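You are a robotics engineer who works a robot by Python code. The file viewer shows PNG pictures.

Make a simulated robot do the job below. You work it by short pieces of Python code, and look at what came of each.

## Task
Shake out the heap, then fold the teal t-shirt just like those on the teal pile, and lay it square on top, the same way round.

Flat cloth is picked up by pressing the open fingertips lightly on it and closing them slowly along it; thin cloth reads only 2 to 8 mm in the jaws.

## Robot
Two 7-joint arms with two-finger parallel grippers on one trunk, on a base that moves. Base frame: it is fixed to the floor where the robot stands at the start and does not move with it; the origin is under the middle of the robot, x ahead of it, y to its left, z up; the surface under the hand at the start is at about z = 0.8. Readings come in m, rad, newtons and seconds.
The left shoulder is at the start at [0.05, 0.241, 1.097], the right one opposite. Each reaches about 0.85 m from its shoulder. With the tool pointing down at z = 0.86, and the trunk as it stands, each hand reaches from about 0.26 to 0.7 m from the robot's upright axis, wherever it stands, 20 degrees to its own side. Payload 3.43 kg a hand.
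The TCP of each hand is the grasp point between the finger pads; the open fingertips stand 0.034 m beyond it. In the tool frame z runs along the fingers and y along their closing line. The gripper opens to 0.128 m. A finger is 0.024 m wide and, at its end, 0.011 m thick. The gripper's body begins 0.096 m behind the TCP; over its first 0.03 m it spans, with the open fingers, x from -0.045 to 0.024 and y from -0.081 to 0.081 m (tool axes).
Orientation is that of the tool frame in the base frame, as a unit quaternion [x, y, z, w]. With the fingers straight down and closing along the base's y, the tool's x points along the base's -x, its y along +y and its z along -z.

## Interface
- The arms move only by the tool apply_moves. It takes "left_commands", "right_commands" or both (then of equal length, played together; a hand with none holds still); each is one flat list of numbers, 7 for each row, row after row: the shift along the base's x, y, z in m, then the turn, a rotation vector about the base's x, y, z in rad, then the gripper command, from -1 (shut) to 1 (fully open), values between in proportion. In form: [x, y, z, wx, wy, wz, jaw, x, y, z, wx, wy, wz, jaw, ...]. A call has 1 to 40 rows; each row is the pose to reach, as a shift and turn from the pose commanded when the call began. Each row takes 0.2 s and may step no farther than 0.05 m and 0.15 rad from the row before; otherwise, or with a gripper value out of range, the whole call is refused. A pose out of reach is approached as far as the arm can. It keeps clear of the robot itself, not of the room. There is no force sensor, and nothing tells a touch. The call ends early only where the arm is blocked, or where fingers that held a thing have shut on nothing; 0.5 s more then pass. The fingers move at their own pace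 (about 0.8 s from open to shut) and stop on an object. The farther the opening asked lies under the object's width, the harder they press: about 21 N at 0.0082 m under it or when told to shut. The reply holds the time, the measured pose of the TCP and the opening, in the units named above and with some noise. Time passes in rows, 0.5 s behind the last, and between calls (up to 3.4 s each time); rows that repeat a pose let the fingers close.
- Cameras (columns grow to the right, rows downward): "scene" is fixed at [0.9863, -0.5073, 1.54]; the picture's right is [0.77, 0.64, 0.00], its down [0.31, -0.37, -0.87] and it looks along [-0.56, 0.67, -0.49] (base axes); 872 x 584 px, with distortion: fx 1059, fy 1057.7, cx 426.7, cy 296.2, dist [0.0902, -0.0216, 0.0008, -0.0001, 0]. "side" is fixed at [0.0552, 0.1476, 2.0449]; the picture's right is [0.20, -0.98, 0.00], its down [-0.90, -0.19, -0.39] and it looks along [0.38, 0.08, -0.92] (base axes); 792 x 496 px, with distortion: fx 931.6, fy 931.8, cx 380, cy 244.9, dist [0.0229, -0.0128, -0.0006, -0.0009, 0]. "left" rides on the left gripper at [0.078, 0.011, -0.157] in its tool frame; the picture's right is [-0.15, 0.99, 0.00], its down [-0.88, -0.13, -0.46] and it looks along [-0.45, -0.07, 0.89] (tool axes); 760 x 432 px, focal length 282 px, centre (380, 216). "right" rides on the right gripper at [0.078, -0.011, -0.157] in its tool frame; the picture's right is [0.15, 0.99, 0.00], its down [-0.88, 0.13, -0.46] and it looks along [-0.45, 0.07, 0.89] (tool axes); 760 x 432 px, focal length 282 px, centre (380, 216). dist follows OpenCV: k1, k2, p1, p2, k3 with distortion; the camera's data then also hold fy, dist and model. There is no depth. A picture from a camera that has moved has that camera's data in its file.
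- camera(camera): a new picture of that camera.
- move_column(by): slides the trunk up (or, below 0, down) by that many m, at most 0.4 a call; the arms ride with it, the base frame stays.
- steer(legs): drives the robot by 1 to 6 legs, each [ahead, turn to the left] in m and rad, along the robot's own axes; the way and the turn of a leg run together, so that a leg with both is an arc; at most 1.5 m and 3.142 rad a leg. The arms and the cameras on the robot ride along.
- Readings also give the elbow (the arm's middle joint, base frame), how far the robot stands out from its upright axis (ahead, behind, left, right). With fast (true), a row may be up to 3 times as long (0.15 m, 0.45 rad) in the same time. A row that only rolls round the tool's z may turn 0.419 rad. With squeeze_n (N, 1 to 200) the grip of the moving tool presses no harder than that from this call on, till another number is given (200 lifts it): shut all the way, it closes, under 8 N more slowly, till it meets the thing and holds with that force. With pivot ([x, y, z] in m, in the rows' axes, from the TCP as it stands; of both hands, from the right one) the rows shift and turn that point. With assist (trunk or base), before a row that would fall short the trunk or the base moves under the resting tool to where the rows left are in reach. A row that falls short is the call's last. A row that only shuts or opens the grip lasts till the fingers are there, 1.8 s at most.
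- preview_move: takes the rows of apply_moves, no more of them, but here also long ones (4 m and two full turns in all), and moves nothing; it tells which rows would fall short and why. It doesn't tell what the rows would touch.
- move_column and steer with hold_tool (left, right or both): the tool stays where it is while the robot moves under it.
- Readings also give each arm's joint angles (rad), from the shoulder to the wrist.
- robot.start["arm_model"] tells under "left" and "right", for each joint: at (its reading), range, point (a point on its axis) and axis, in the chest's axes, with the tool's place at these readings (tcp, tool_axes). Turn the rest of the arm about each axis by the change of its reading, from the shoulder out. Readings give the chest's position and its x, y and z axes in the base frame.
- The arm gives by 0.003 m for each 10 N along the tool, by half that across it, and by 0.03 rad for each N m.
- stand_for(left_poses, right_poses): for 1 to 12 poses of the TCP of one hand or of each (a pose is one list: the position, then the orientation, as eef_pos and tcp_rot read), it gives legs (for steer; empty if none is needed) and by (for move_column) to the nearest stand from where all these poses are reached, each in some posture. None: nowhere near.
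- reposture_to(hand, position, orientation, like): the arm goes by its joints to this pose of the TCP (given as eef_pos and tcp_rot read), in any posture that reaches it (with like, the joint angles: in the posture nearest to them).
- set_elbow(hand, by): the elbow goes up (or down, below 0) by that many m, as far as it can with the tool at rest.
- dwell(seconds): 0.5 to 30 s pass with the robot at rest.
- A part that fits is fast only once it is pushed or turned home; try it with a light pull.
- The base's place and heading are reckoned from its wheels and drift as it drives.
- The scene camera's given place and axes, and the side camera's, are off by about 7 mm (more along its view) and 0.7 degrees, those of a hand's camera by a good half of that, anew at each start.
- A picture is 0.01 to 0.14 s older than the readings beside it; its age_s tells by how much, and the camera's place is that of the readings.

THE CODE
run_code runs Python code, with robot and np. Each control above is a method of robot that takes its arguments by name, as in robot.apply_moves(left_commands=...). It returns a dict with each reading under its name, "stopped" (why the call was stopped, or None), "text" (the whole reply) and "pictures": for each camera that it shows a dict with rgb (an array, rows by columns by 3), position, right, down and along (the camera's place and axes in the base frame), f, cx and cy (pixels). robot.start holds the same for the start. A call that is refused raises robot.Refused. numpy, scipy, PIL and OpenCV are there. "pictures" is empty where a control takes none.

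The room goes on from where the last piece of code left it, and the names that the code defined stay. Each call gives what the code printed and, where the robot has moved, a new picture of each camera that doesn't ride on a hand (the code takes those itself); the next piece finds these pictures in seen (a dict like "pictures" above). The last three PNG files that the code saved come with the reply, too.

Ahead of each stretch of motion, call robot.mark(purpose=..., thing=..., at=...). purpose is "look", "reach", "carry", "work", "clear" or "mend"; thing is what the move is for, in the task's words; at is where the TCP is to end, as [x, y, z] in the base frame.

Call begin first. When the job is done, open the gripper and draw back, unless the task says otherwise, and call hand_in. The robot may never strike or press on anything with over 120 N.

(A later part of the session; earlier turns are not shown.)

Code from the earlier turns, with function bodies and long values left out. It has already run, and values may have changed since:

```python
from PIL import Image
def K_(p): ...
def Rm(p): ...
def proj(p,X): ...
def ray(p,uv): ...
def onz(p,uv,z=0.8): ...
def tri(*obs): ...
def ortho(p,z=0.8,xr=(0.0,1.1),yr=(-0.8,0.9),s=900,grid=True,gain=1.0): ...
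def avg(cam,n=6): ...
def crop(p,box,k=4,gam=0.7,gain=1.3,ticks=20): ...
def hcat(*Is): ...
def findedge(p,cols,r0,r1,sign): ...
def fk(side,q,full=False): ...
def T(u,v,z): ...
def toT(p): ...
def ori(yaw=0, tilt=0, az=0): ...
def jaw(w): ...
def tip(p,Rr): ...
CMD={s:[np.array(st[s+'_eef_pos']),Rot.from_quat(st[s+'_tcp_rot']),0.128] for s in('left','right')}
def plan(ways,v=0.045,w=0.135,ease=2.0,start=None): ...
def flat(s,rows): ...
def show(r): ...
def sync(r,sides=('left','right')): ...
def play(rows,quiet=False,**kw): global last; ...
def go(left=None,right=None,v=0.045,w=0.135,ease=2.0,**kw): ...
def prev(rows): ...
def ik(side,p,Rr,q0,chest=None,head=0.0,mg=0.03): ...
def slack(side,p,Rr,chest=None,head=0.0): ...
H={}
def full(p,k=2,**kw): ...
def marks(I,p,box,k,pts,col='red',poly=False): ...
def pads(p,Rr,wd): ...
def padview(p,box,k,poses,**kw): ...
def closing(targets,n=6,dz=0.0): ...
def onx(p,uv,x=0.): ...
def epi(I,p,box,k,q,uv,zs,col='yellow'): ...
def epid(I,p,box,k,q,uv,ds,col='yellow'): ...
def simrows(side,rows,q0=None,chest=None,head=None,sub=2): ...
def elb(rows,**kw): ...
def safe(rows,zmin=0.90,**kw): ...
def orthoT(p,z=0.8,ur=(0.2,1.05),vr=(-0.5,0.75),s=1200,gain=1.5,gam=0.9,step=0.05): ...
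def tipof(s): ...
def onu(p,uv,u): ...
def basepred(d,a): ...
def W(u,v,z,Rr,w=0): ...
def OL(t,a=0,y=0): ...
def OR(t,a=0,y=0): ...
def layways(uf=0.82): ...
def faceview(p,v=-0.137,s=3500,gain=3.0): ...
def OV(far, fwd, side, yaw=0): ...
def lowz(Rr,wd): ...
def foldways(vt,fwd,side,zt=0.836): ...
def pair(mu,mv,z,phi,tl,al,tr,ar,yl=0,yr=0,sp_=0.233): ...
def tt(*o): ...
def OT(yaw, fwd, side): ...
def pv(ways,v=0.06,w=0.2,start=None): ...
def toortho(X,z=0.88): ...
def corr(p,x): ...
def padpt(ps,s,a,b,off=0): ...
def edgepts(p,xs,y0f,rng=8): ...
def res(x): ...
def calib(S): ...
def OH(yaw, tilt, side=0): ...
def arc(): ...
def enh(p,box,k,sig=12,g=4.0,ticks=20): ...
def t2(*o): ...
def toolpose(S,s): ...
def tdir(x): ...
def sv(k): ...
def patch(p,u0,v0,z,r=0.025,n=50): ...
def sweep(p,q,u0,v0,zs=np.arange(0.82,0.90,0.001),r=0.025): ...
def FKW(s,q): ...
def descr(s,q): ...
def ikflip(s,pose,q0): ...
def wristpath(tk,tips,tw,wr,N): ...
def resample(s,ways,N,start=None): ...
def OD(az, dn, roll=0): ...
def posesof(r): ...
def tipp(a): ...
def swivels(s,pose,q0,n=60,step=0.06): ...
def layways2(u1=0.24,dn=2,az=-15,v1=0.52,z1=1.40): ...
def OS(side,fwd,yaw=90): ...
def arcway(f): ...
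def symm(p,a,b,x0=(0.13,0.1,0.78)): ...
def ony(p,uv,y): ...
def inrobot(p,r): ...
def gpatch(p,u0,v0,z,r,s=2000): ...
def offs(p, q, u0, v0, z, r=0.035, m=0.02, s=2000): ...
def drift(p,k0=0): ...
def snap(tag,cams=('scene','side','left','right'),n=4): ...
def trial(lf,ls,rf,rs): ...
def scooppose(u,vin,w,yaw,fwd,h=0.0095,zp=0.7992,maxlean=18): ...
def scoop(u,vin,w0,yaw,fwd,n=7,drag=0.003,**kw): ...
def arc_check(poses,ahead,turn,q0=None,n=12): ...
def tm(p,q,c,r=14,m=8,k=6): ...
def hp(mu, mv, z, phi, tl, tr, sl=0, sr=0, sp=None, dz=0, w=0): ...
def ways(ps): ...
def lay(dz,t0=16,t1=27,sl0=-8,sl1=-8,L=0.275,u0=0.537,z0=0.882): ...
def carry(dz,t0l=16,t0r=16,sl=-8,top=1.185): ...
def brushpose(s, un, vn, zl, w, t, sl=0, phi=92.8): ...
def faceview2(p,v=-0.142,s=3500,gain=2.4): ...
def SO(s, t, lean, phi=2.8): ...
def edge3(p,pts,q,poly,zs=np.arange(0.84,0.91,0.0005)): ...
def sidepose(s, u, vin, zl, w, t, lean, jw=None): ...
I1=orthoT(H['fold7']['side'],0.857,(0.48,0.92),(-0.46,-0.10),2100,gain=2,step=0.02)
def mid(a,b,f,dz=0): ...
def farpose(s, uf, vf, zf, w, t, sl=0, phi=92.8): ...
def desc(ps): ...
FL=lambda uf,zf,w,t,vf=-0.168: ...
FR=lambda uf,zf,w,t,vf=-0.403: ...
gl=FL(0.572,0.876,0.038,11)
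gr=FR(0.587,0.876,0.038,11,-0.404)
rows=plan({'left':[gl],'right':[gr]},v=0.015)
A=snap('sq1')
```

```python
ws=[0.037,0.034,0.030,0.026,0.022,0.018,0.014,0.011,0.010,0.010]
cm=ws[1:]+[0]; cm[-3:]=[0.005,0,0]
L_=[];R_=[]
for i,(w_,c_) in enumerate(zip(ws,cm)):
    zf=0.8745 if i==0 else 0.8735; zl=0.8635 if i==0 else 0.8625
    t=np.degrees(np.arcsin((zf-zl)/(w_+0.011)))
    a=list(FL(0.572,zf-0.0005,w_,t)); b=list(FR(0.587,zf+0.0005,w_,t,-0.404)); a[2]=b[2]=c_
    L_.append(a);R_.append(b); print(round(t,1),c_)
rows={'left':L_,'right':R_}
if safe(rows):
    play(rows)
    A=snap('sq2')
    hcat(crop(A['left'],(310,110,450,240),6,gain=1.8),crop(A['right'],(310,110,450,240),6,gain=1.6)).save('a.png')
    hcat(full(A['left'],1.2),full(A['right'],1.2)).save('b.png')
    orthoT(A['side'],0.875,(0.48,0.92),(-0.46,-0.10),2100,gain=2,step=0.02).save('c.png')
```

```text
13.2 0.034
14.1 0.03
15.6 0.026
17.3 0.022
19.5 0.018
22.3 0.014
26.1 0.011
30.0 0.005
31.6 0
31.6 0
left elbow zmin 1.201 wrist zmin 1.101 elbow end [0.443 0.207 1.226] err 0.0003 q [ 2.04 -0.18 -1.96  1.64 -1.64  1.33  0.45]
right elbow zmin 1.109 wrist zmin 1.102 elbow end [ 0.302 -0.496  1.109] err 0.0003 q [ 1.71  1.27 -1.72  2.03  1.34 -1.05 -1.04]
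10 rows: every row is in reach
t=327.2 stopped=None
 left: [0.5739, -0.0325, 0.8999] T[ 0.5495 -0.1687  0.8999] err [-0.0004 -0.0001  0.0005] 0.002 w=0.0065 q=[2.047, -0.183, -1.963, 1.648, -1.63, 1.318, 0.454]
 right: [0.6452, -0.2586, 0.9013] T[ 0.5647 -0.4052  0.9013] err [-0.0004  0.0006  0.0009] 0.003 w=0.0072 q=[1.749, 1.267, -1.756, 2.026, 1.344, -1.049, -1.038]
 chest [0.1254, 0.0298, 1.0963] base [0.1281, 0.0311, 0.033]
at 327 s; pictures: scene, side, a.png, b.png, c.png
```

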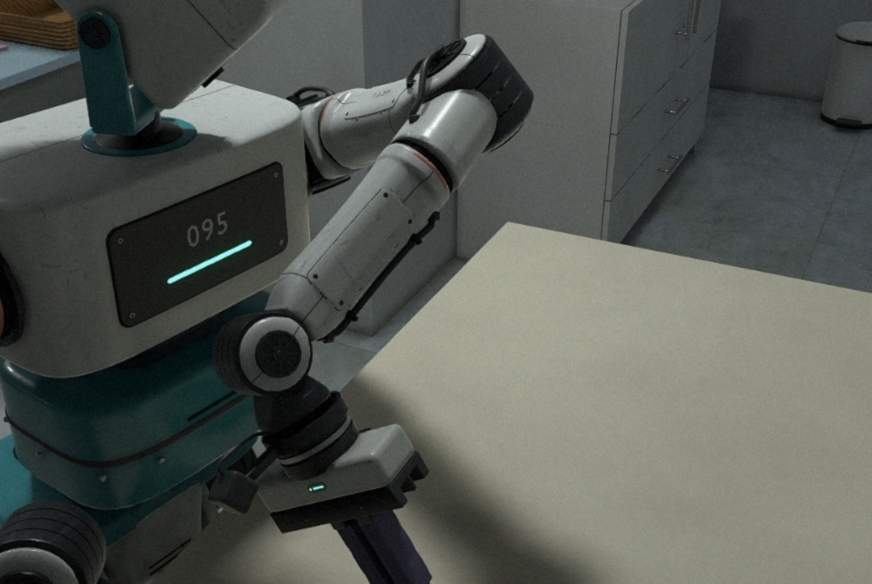

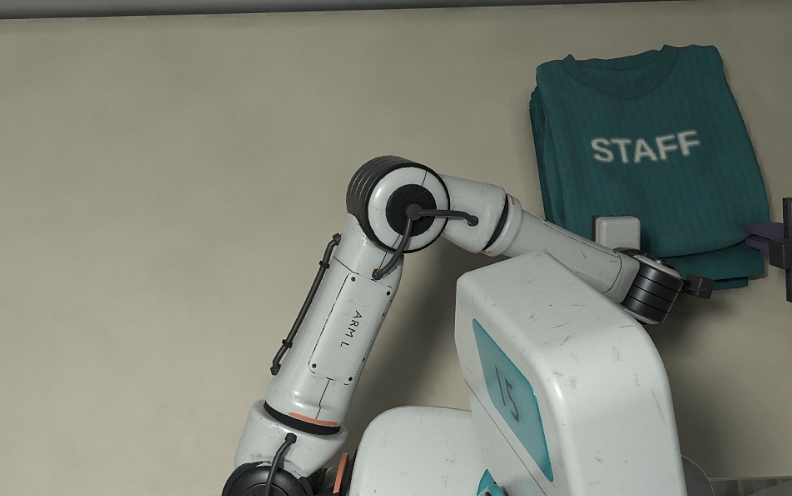

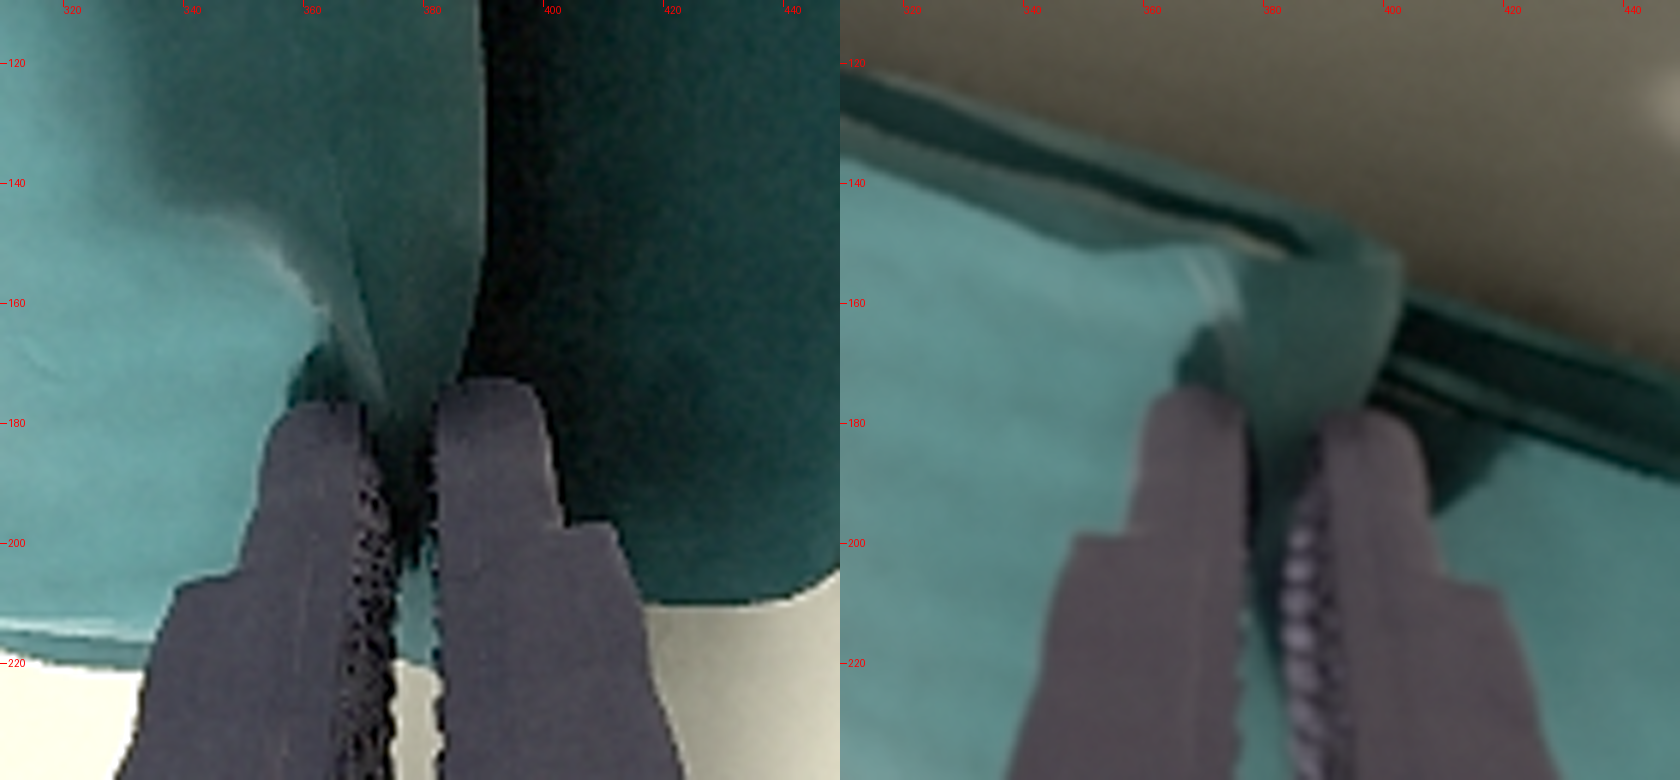

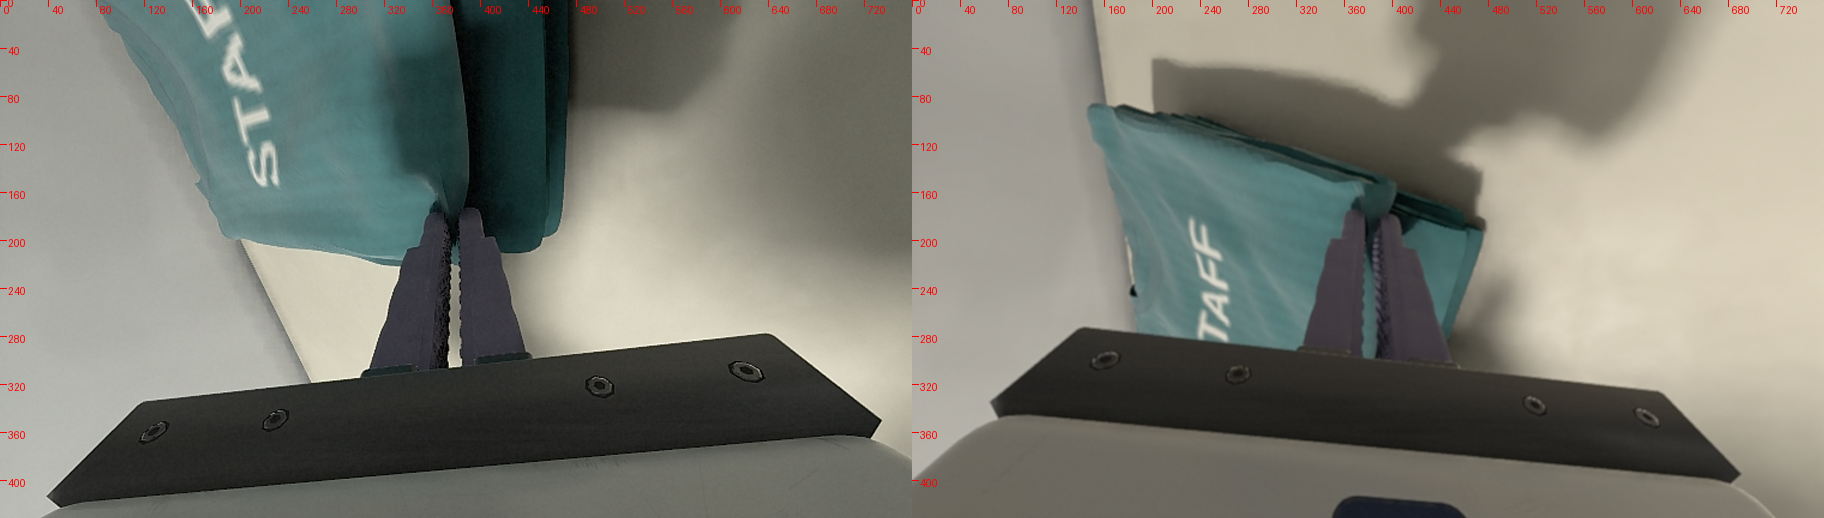

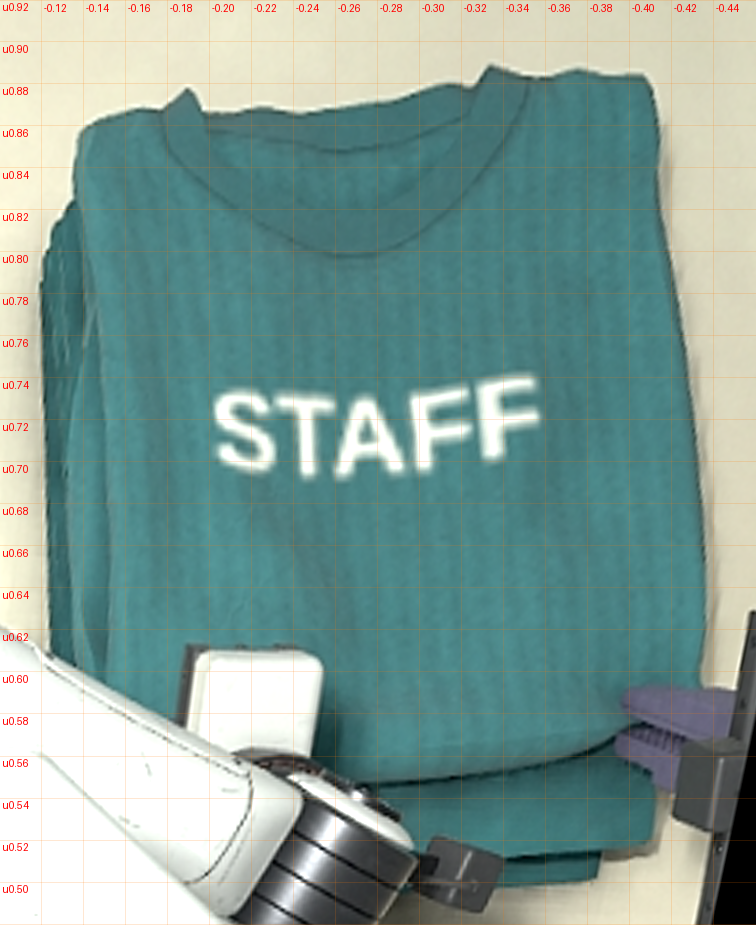

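```python
wl=[FL(0.564,0.879,0,31,-0.167),FL(0.542,0.879,0,31,-0.165)]
wr=[FR(0.578,0.880,0,31,-0.403),FR(0.551,0.880,0,31,-0.401)]
rows=plan({'left':wl,'right':wr},v=0.007)
if safe(rows):
    robot.mark(purpose='mend',thing='folded teal t-shirt (draw it square onto the pile)',at=wr[-1][0].tolist())
    play(rows)
    A=snap('sq3')
    hcat(crop(A['left'],(310,110,450,240),6,gain=1.8),crop(A['right'],(310,110,450,240),6,gain=1.6)).save('a.png')
    hcat(full(A['left'],1.2),full(A['right'],1.2)).save('b.png')
    hcat(I1,orthoT(A['side'],0.875,(0.48,0.92),(-0.46,-0.10),2100,gain=2,step=0.02)).save('c.png')
```

```text
left elbow zmin 1.229 wrist zmin 1.103 elbow end [0.436 0.203 1.236] err 0.0002 q [ 2.08 -0.19 -1.92  1.71 -1.6   1.35  0.51]
right elbow zmin 1.109 wrist zmin 1.104 elbow end [ 0.274 -0.506  1.109] err 0.0002 q [ 1.77  1.37 -1.75  2.14  1.35 -1.09 -1.03]
7 rows: every row is in reach
t=328.8 stopped=None
 left: [0.5454, -0.0364, 0.906] T[ 0.5209 -0.1656  0.906 ] err [-0.0001 -0.0001 -0.0001] 0.006 w=0.0061 q=[2.075, -0.192, -1.923, 1.717, -1.607, 1.346, 0.52]
 right: [0.6115, -0.264, 0.9079] T[ 0.5307 -0.4024  0.9079] err [0.0005 0.0005 0.0009] 0.004 w=0.0065 q=[1.763, 1.363, -1.733, 2.145, 1.344, -1.098, -1.023]
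 chest [0.1257, 0.03, 1.0963] base [0.1281, 0.0311, 0.033]
at 329 s; pictures: scene, side, a.png, b.png, c.png
```

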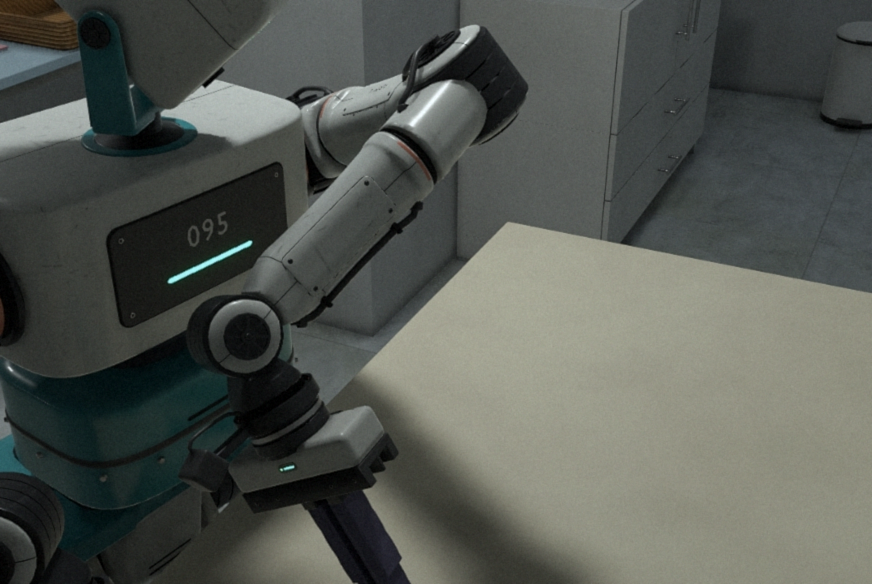

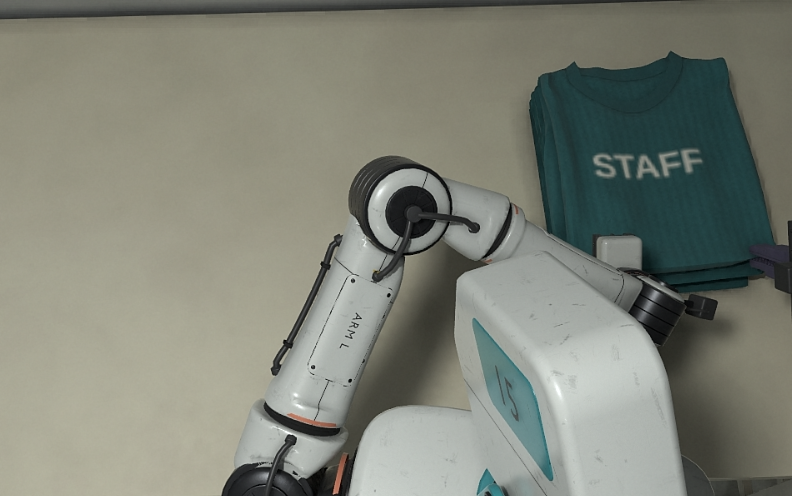

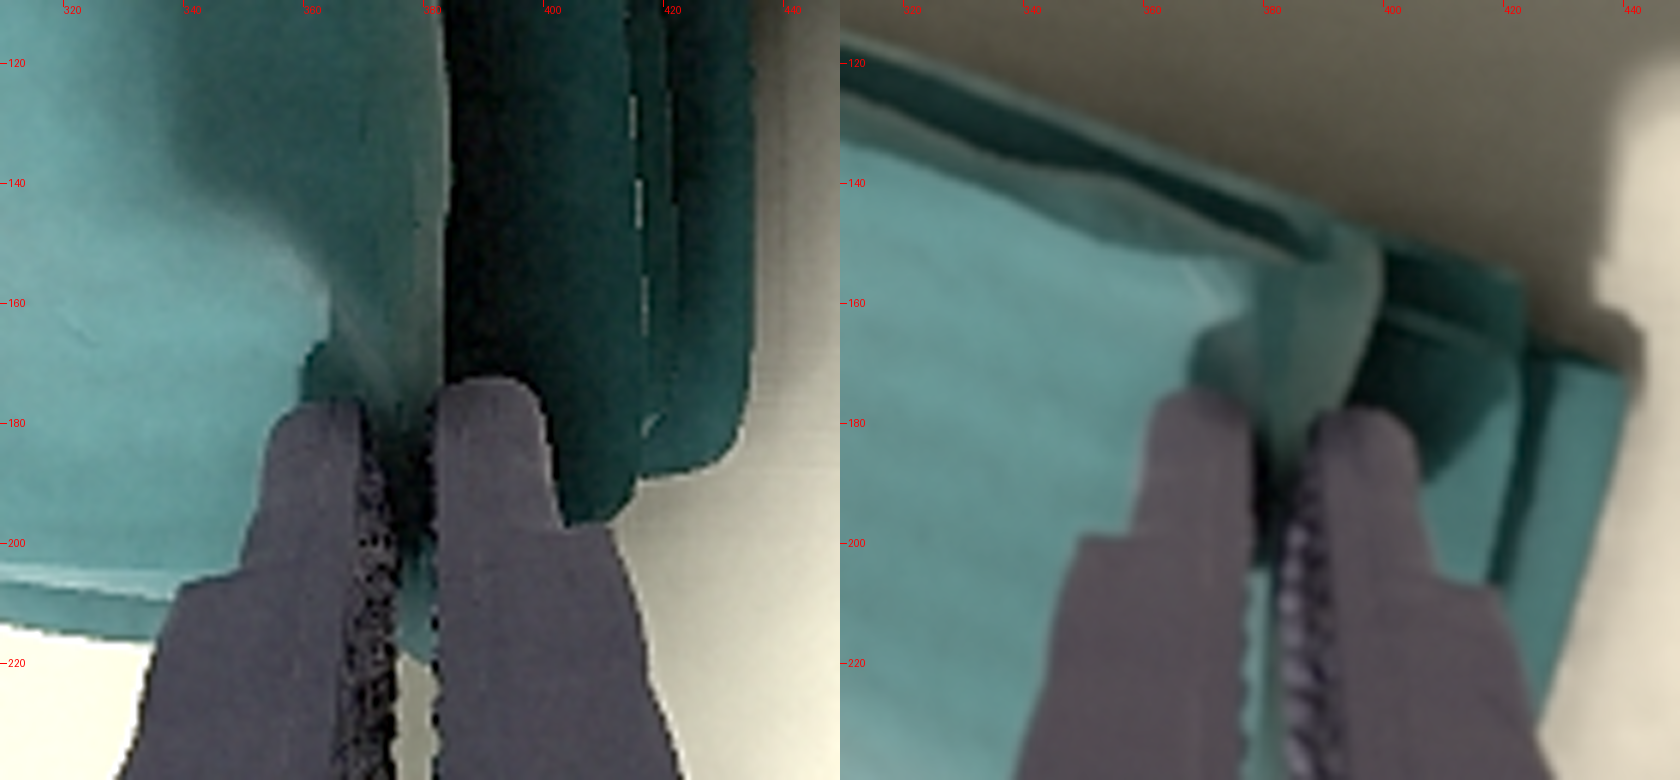

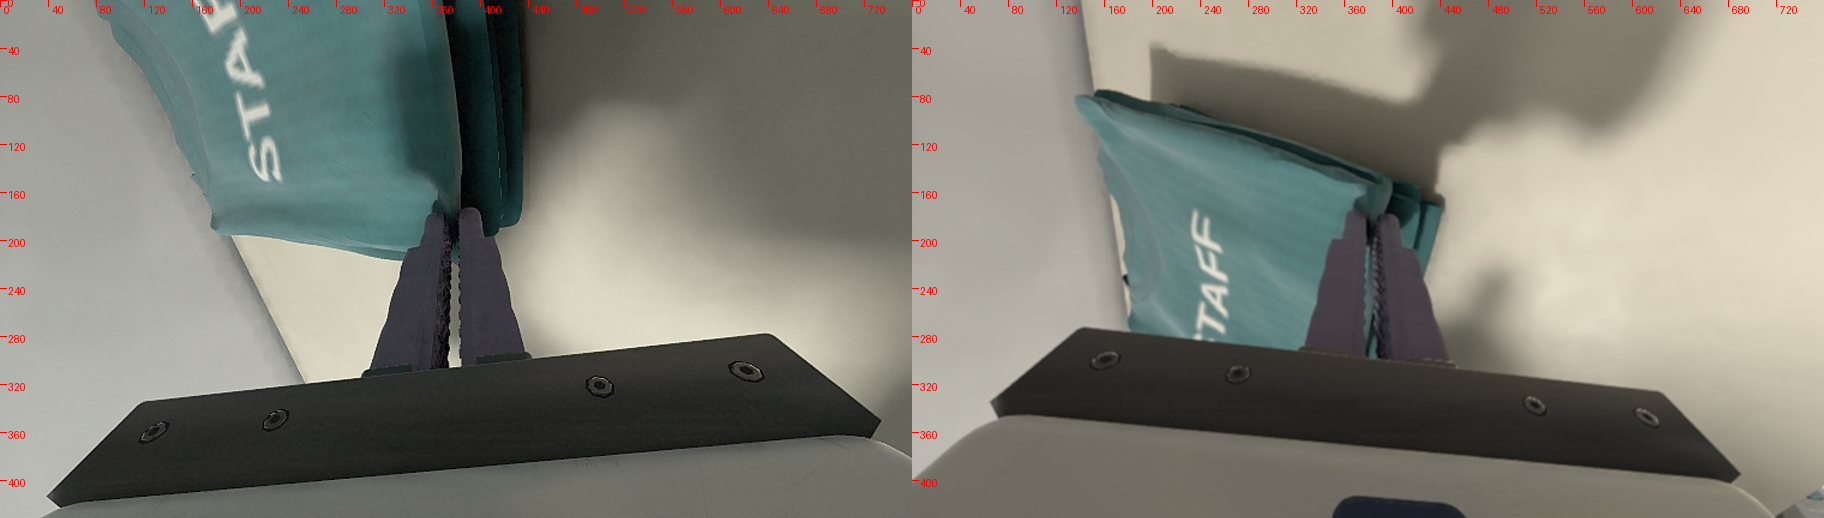

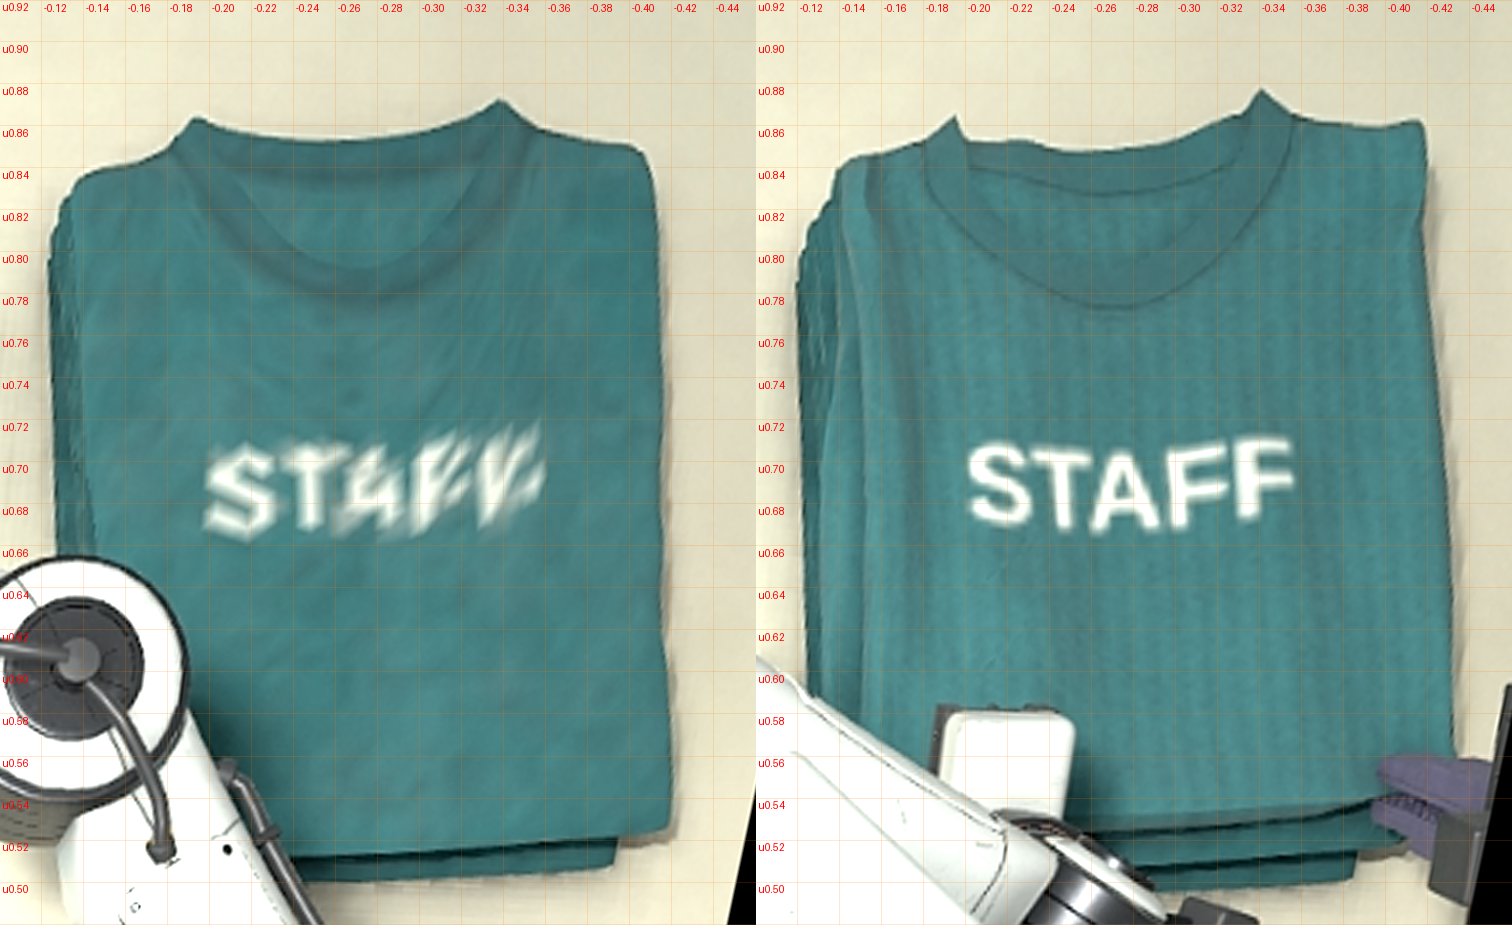

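```python
a=crop(H['sq2']['right'],(120,40,420,200),5,gain=1.8); b=crop(A['right'],(120,40,420,200),5,gain=1.8)
O=Image.new('RGB',(a.width,a.height*2)); O.paste(a,(0,0)); O.paste(b,(0,a.height)); O.save('a.png')
hcat(crop(H['sq2']['side'],(515,40,615,240),7,gain=2.6),crop(A['side'],(515,40,615,240),7,gain=2.6)).save('b.png')
```

```text
at 329 s; pictures: a.png, b.png
```

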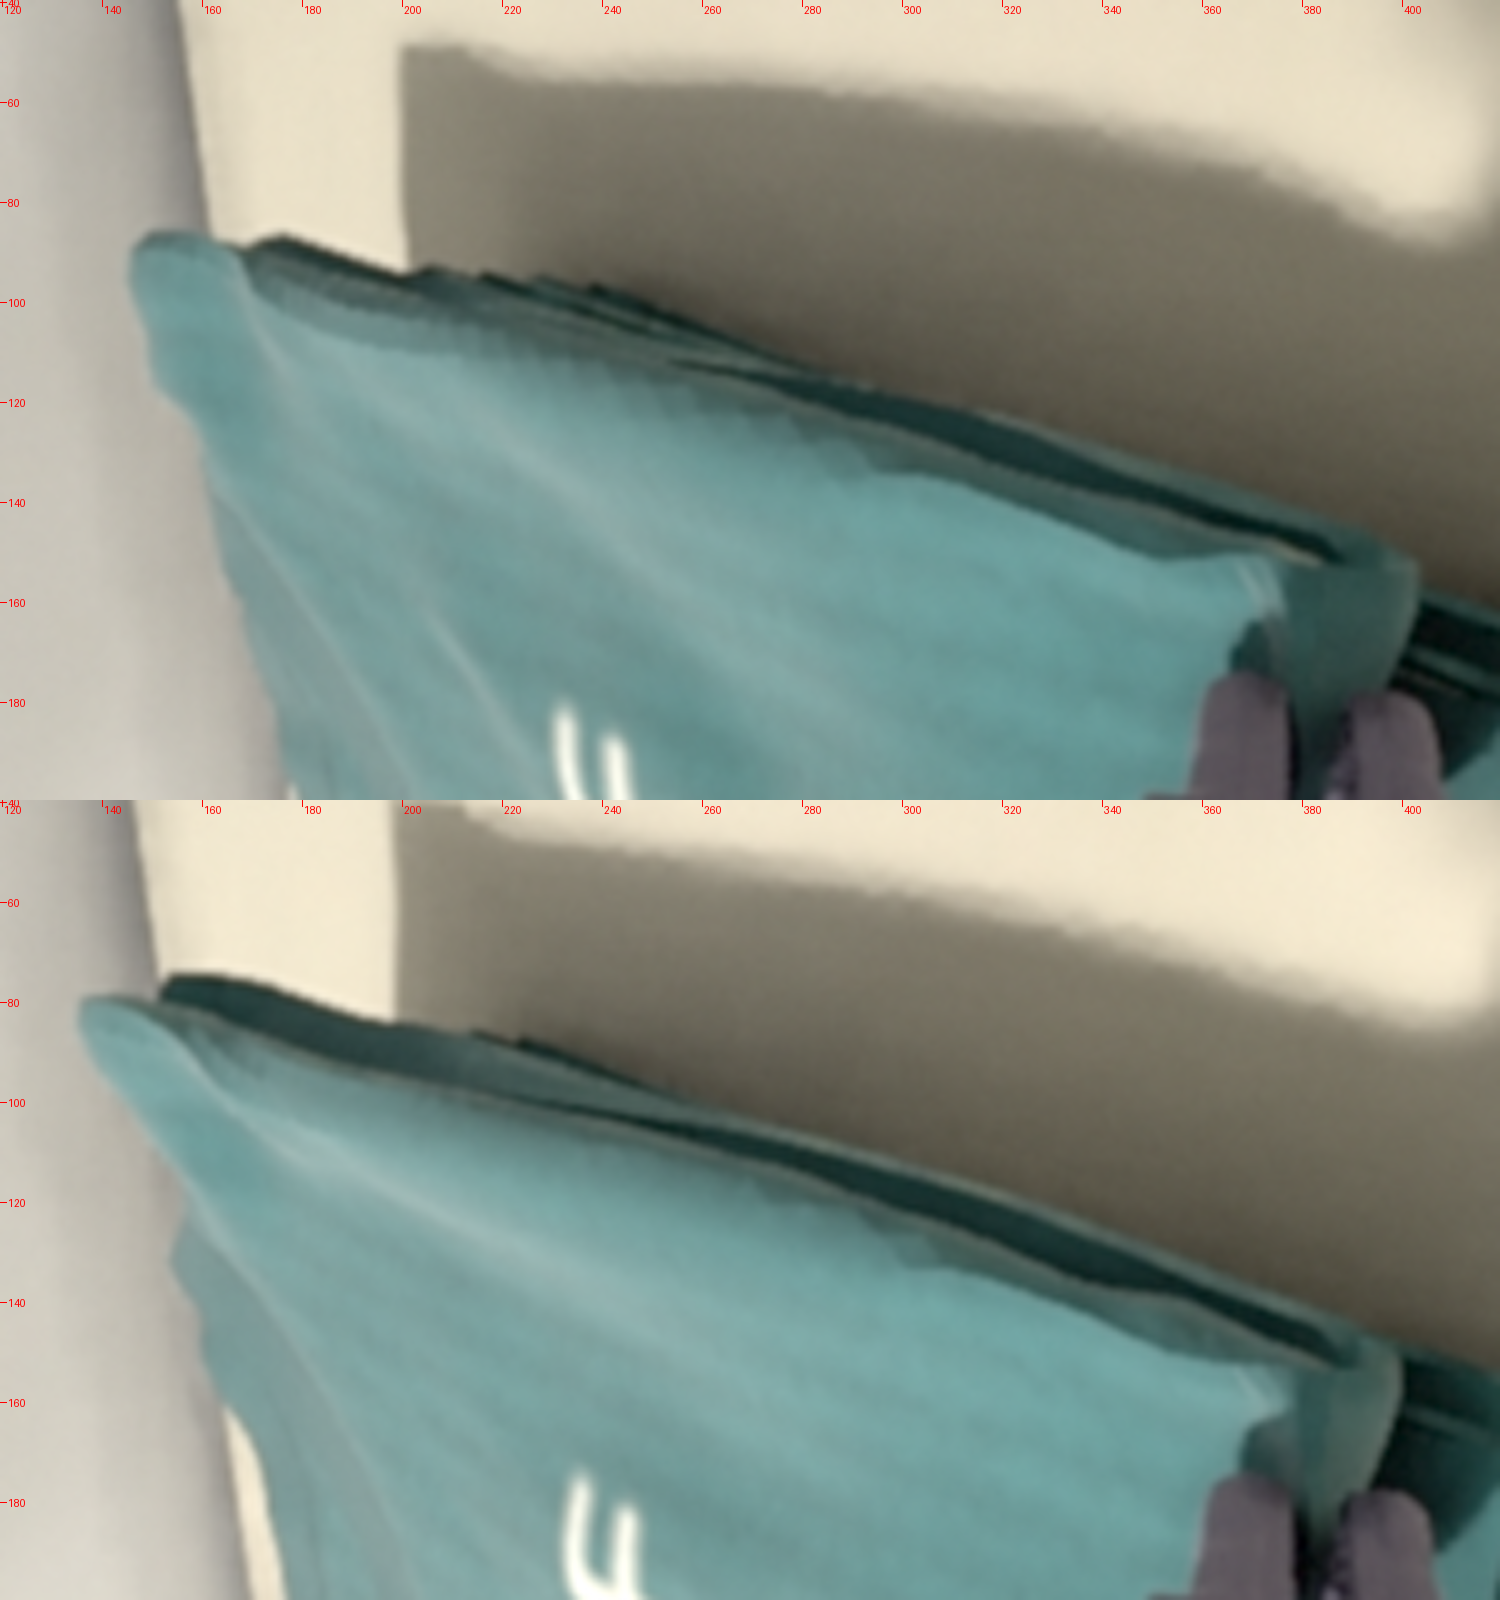

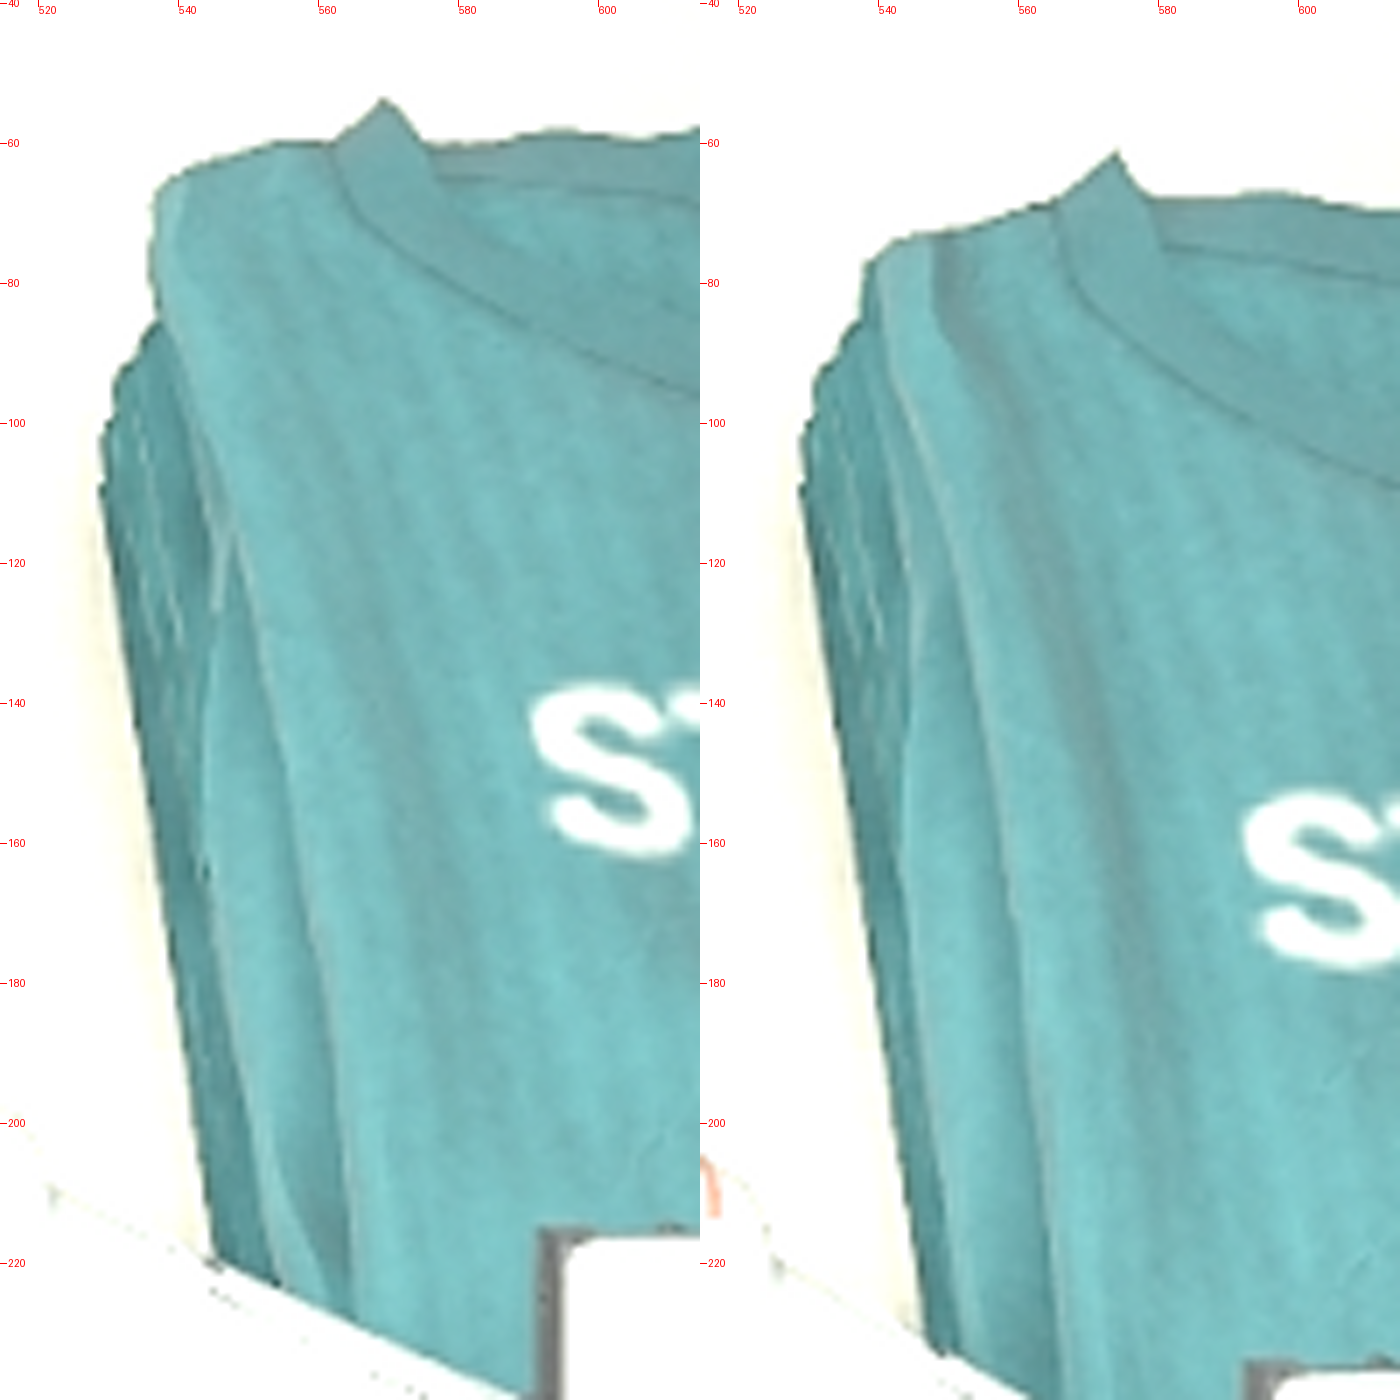

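```python
for k,pts in (('sq2',{'sh':(147,92),'hem':(173,87),'p1':(205,93),'p2':(216,94),'p3':(227,95),'p4':(238,97)}),('sq3',{'sh':(136,81),'hem':(153,75),'p1':(197,84),'p2':(214,86),'p3':(224,88)})):
    p=H[k]['right']
    for n,uv in pts.items():
        print(k,n,[toT(onz(p,uv,z)).tolist() for z in (0.85,0.86,0.87)])
print('hem static?',t2(('sq2','right',(173,87)),('sq3','right',(153,75))))
for k in ('sq0','sq1'):
    pass
hcat(crop(H['sq0']['right'],(20,60,180,140),5,gain=2.0),crop(H['sq1']['right'],(0,60,160,140),5,gain=2.0)).save('a.png')
hcat(crop(H['sq2']['right'],(135,65,255,125),7,gain=2.6),crop(A['right'],(125,55,245,115),7,gain=2.6)).save('b.png')
hcat(crop(H['sq2']['left'],(130,130,330,240),4,gain=1.6),crop(A['left'],(130,130,330,240),4,gain=1.6)).save('c.png')
```

```text
sq2 sh [[0.9556, -0.3783, 0.85], [0.9312, -0.3841, 0.86], [0.9068, -0.3899, 0.87]]
sq2 hem [[0.8895, -0.4002, 0.85], [0.8687, -0.4048, 0.86], [0.8478, -0.4094, 0.87]]
sq2 p1 [[0.8254, -0.4096, 0.85], [0.808, -0.4137, 0.86], [0.7906, -0.4178, 0.87]]
sq2 p2 [[0.8056, -0.4135, 0.85], [0.7893, -0.4174, 0.86], [0.7729, -0.4213, 0.87]]
sq2 p3 [[0.7871, -0.4172, 0.85], [0.7717, -0.4209, 0.86], [0.7564, -0.4246, 0.87]]
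sq2 p4 [[0.7696, -0.4197, 0.85], [0.7552, -0.4233, 0.86], [0.7408, -0.4268, 0.87]]
sq3 sh [[0.9564, -0.3809, 0.85], [0.9312, -0.3861, 0.86], [0.906, -0.3914, 0.87]]
sq3 hem [[0.9083, -0.399, 0.85], [0.8856, -0.4033, 0.86], [0.8628, -0.4076, 0.87]]
sq3 p1 [[0.8136, -0.4107, 0.85], [0.7958, -0.4145, 0.86], [0.778, -0.4182, 0.87]]
sq3 p2 [[0.7824, -0.4161, 0.85], [0.7662, -0.4196, 0.86], [0.75, -0.423, 0.87]]
sq3 p3 [[0.7654, -0.4182, 0.85], [0.75, -0.4216, 0.86], [0.7347, -0.4249, 0.87]]
hem static? ([0.7343, -0.4333, 0.9255], [2.3, 2.1])
at 329 s; pictures: a.png, b.png, c.png
```

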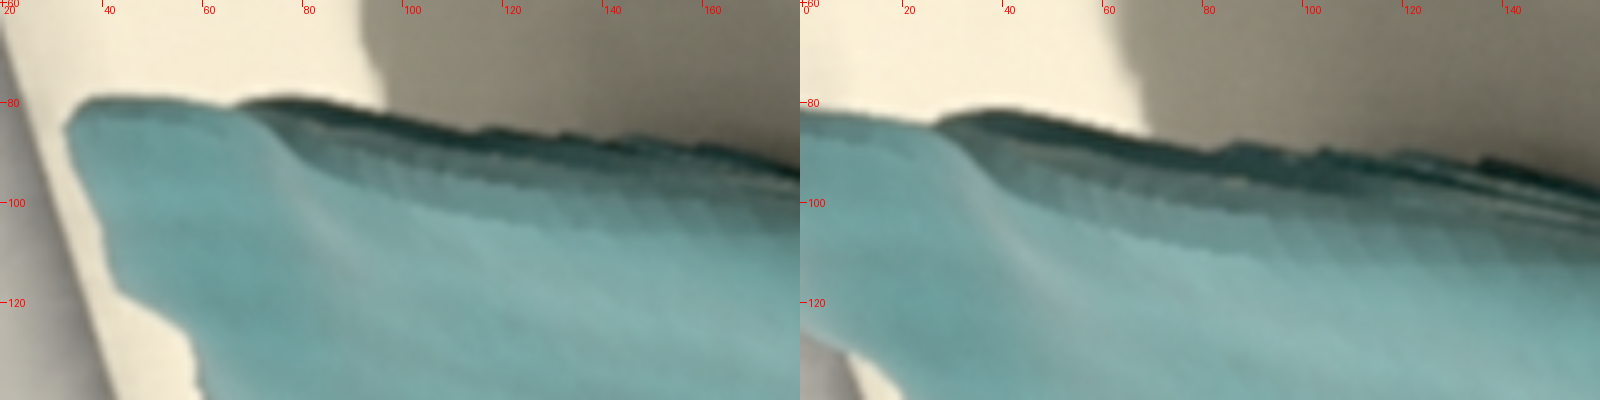

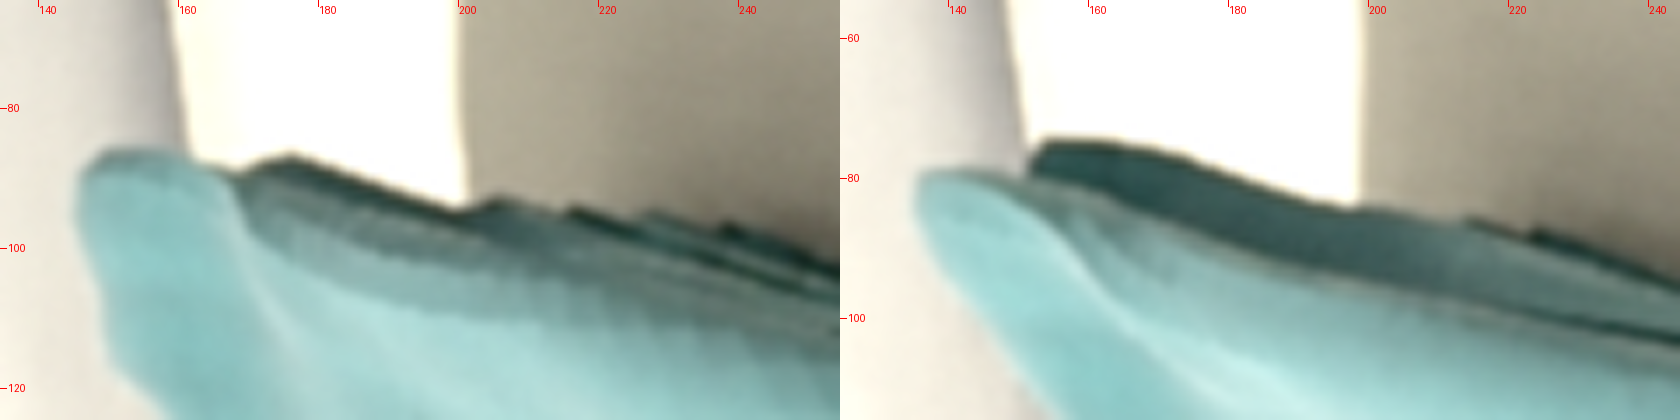

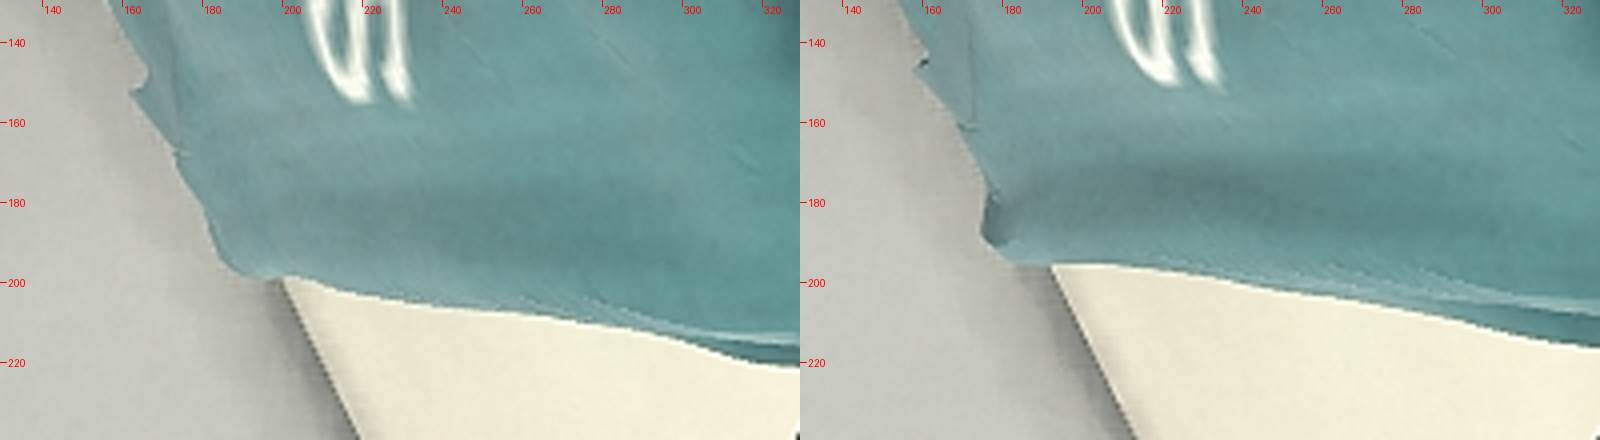

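```python
hcat(*[orthoT(H[k]['right'],0.8005,(0.5,0.95),(-0.56,-0.36),1900,gain=1.3,step=0.02) for k in ('sq0','sq1','sq2','sq3')]).save('a.png')
hcat(crop(H['sq2']['side'],(660,30,770,130),7,gain=1.7),crop(A['side'],(660,30,770,130),7,gain=1.7)).save('b.png')
print(t2(('sq2','right',(147,92)),('sq2','side',(715,46))))
print(t2(('sq3','right',(136,81)),('sq3','side',(723,58))))
print(t2(('sq2','left',(185,195)),('sq2','side',(538,66))))
print(t2(('sq3','left',(178,191)),('sq3','side',(542,75))))
```

```text
([0.8726, -0.4003, 0.8863], [3.8, 2.2])
([0.8465, -0.4053, 0.895], [2.5, 1.4])
([0.8555, -0.1392, 0.8793], [0.0, 0.0])
([0.8363, -0.1421, 0.8843], [0.2, 0.1])
at 329 s; pictures: a.png, b.png
```

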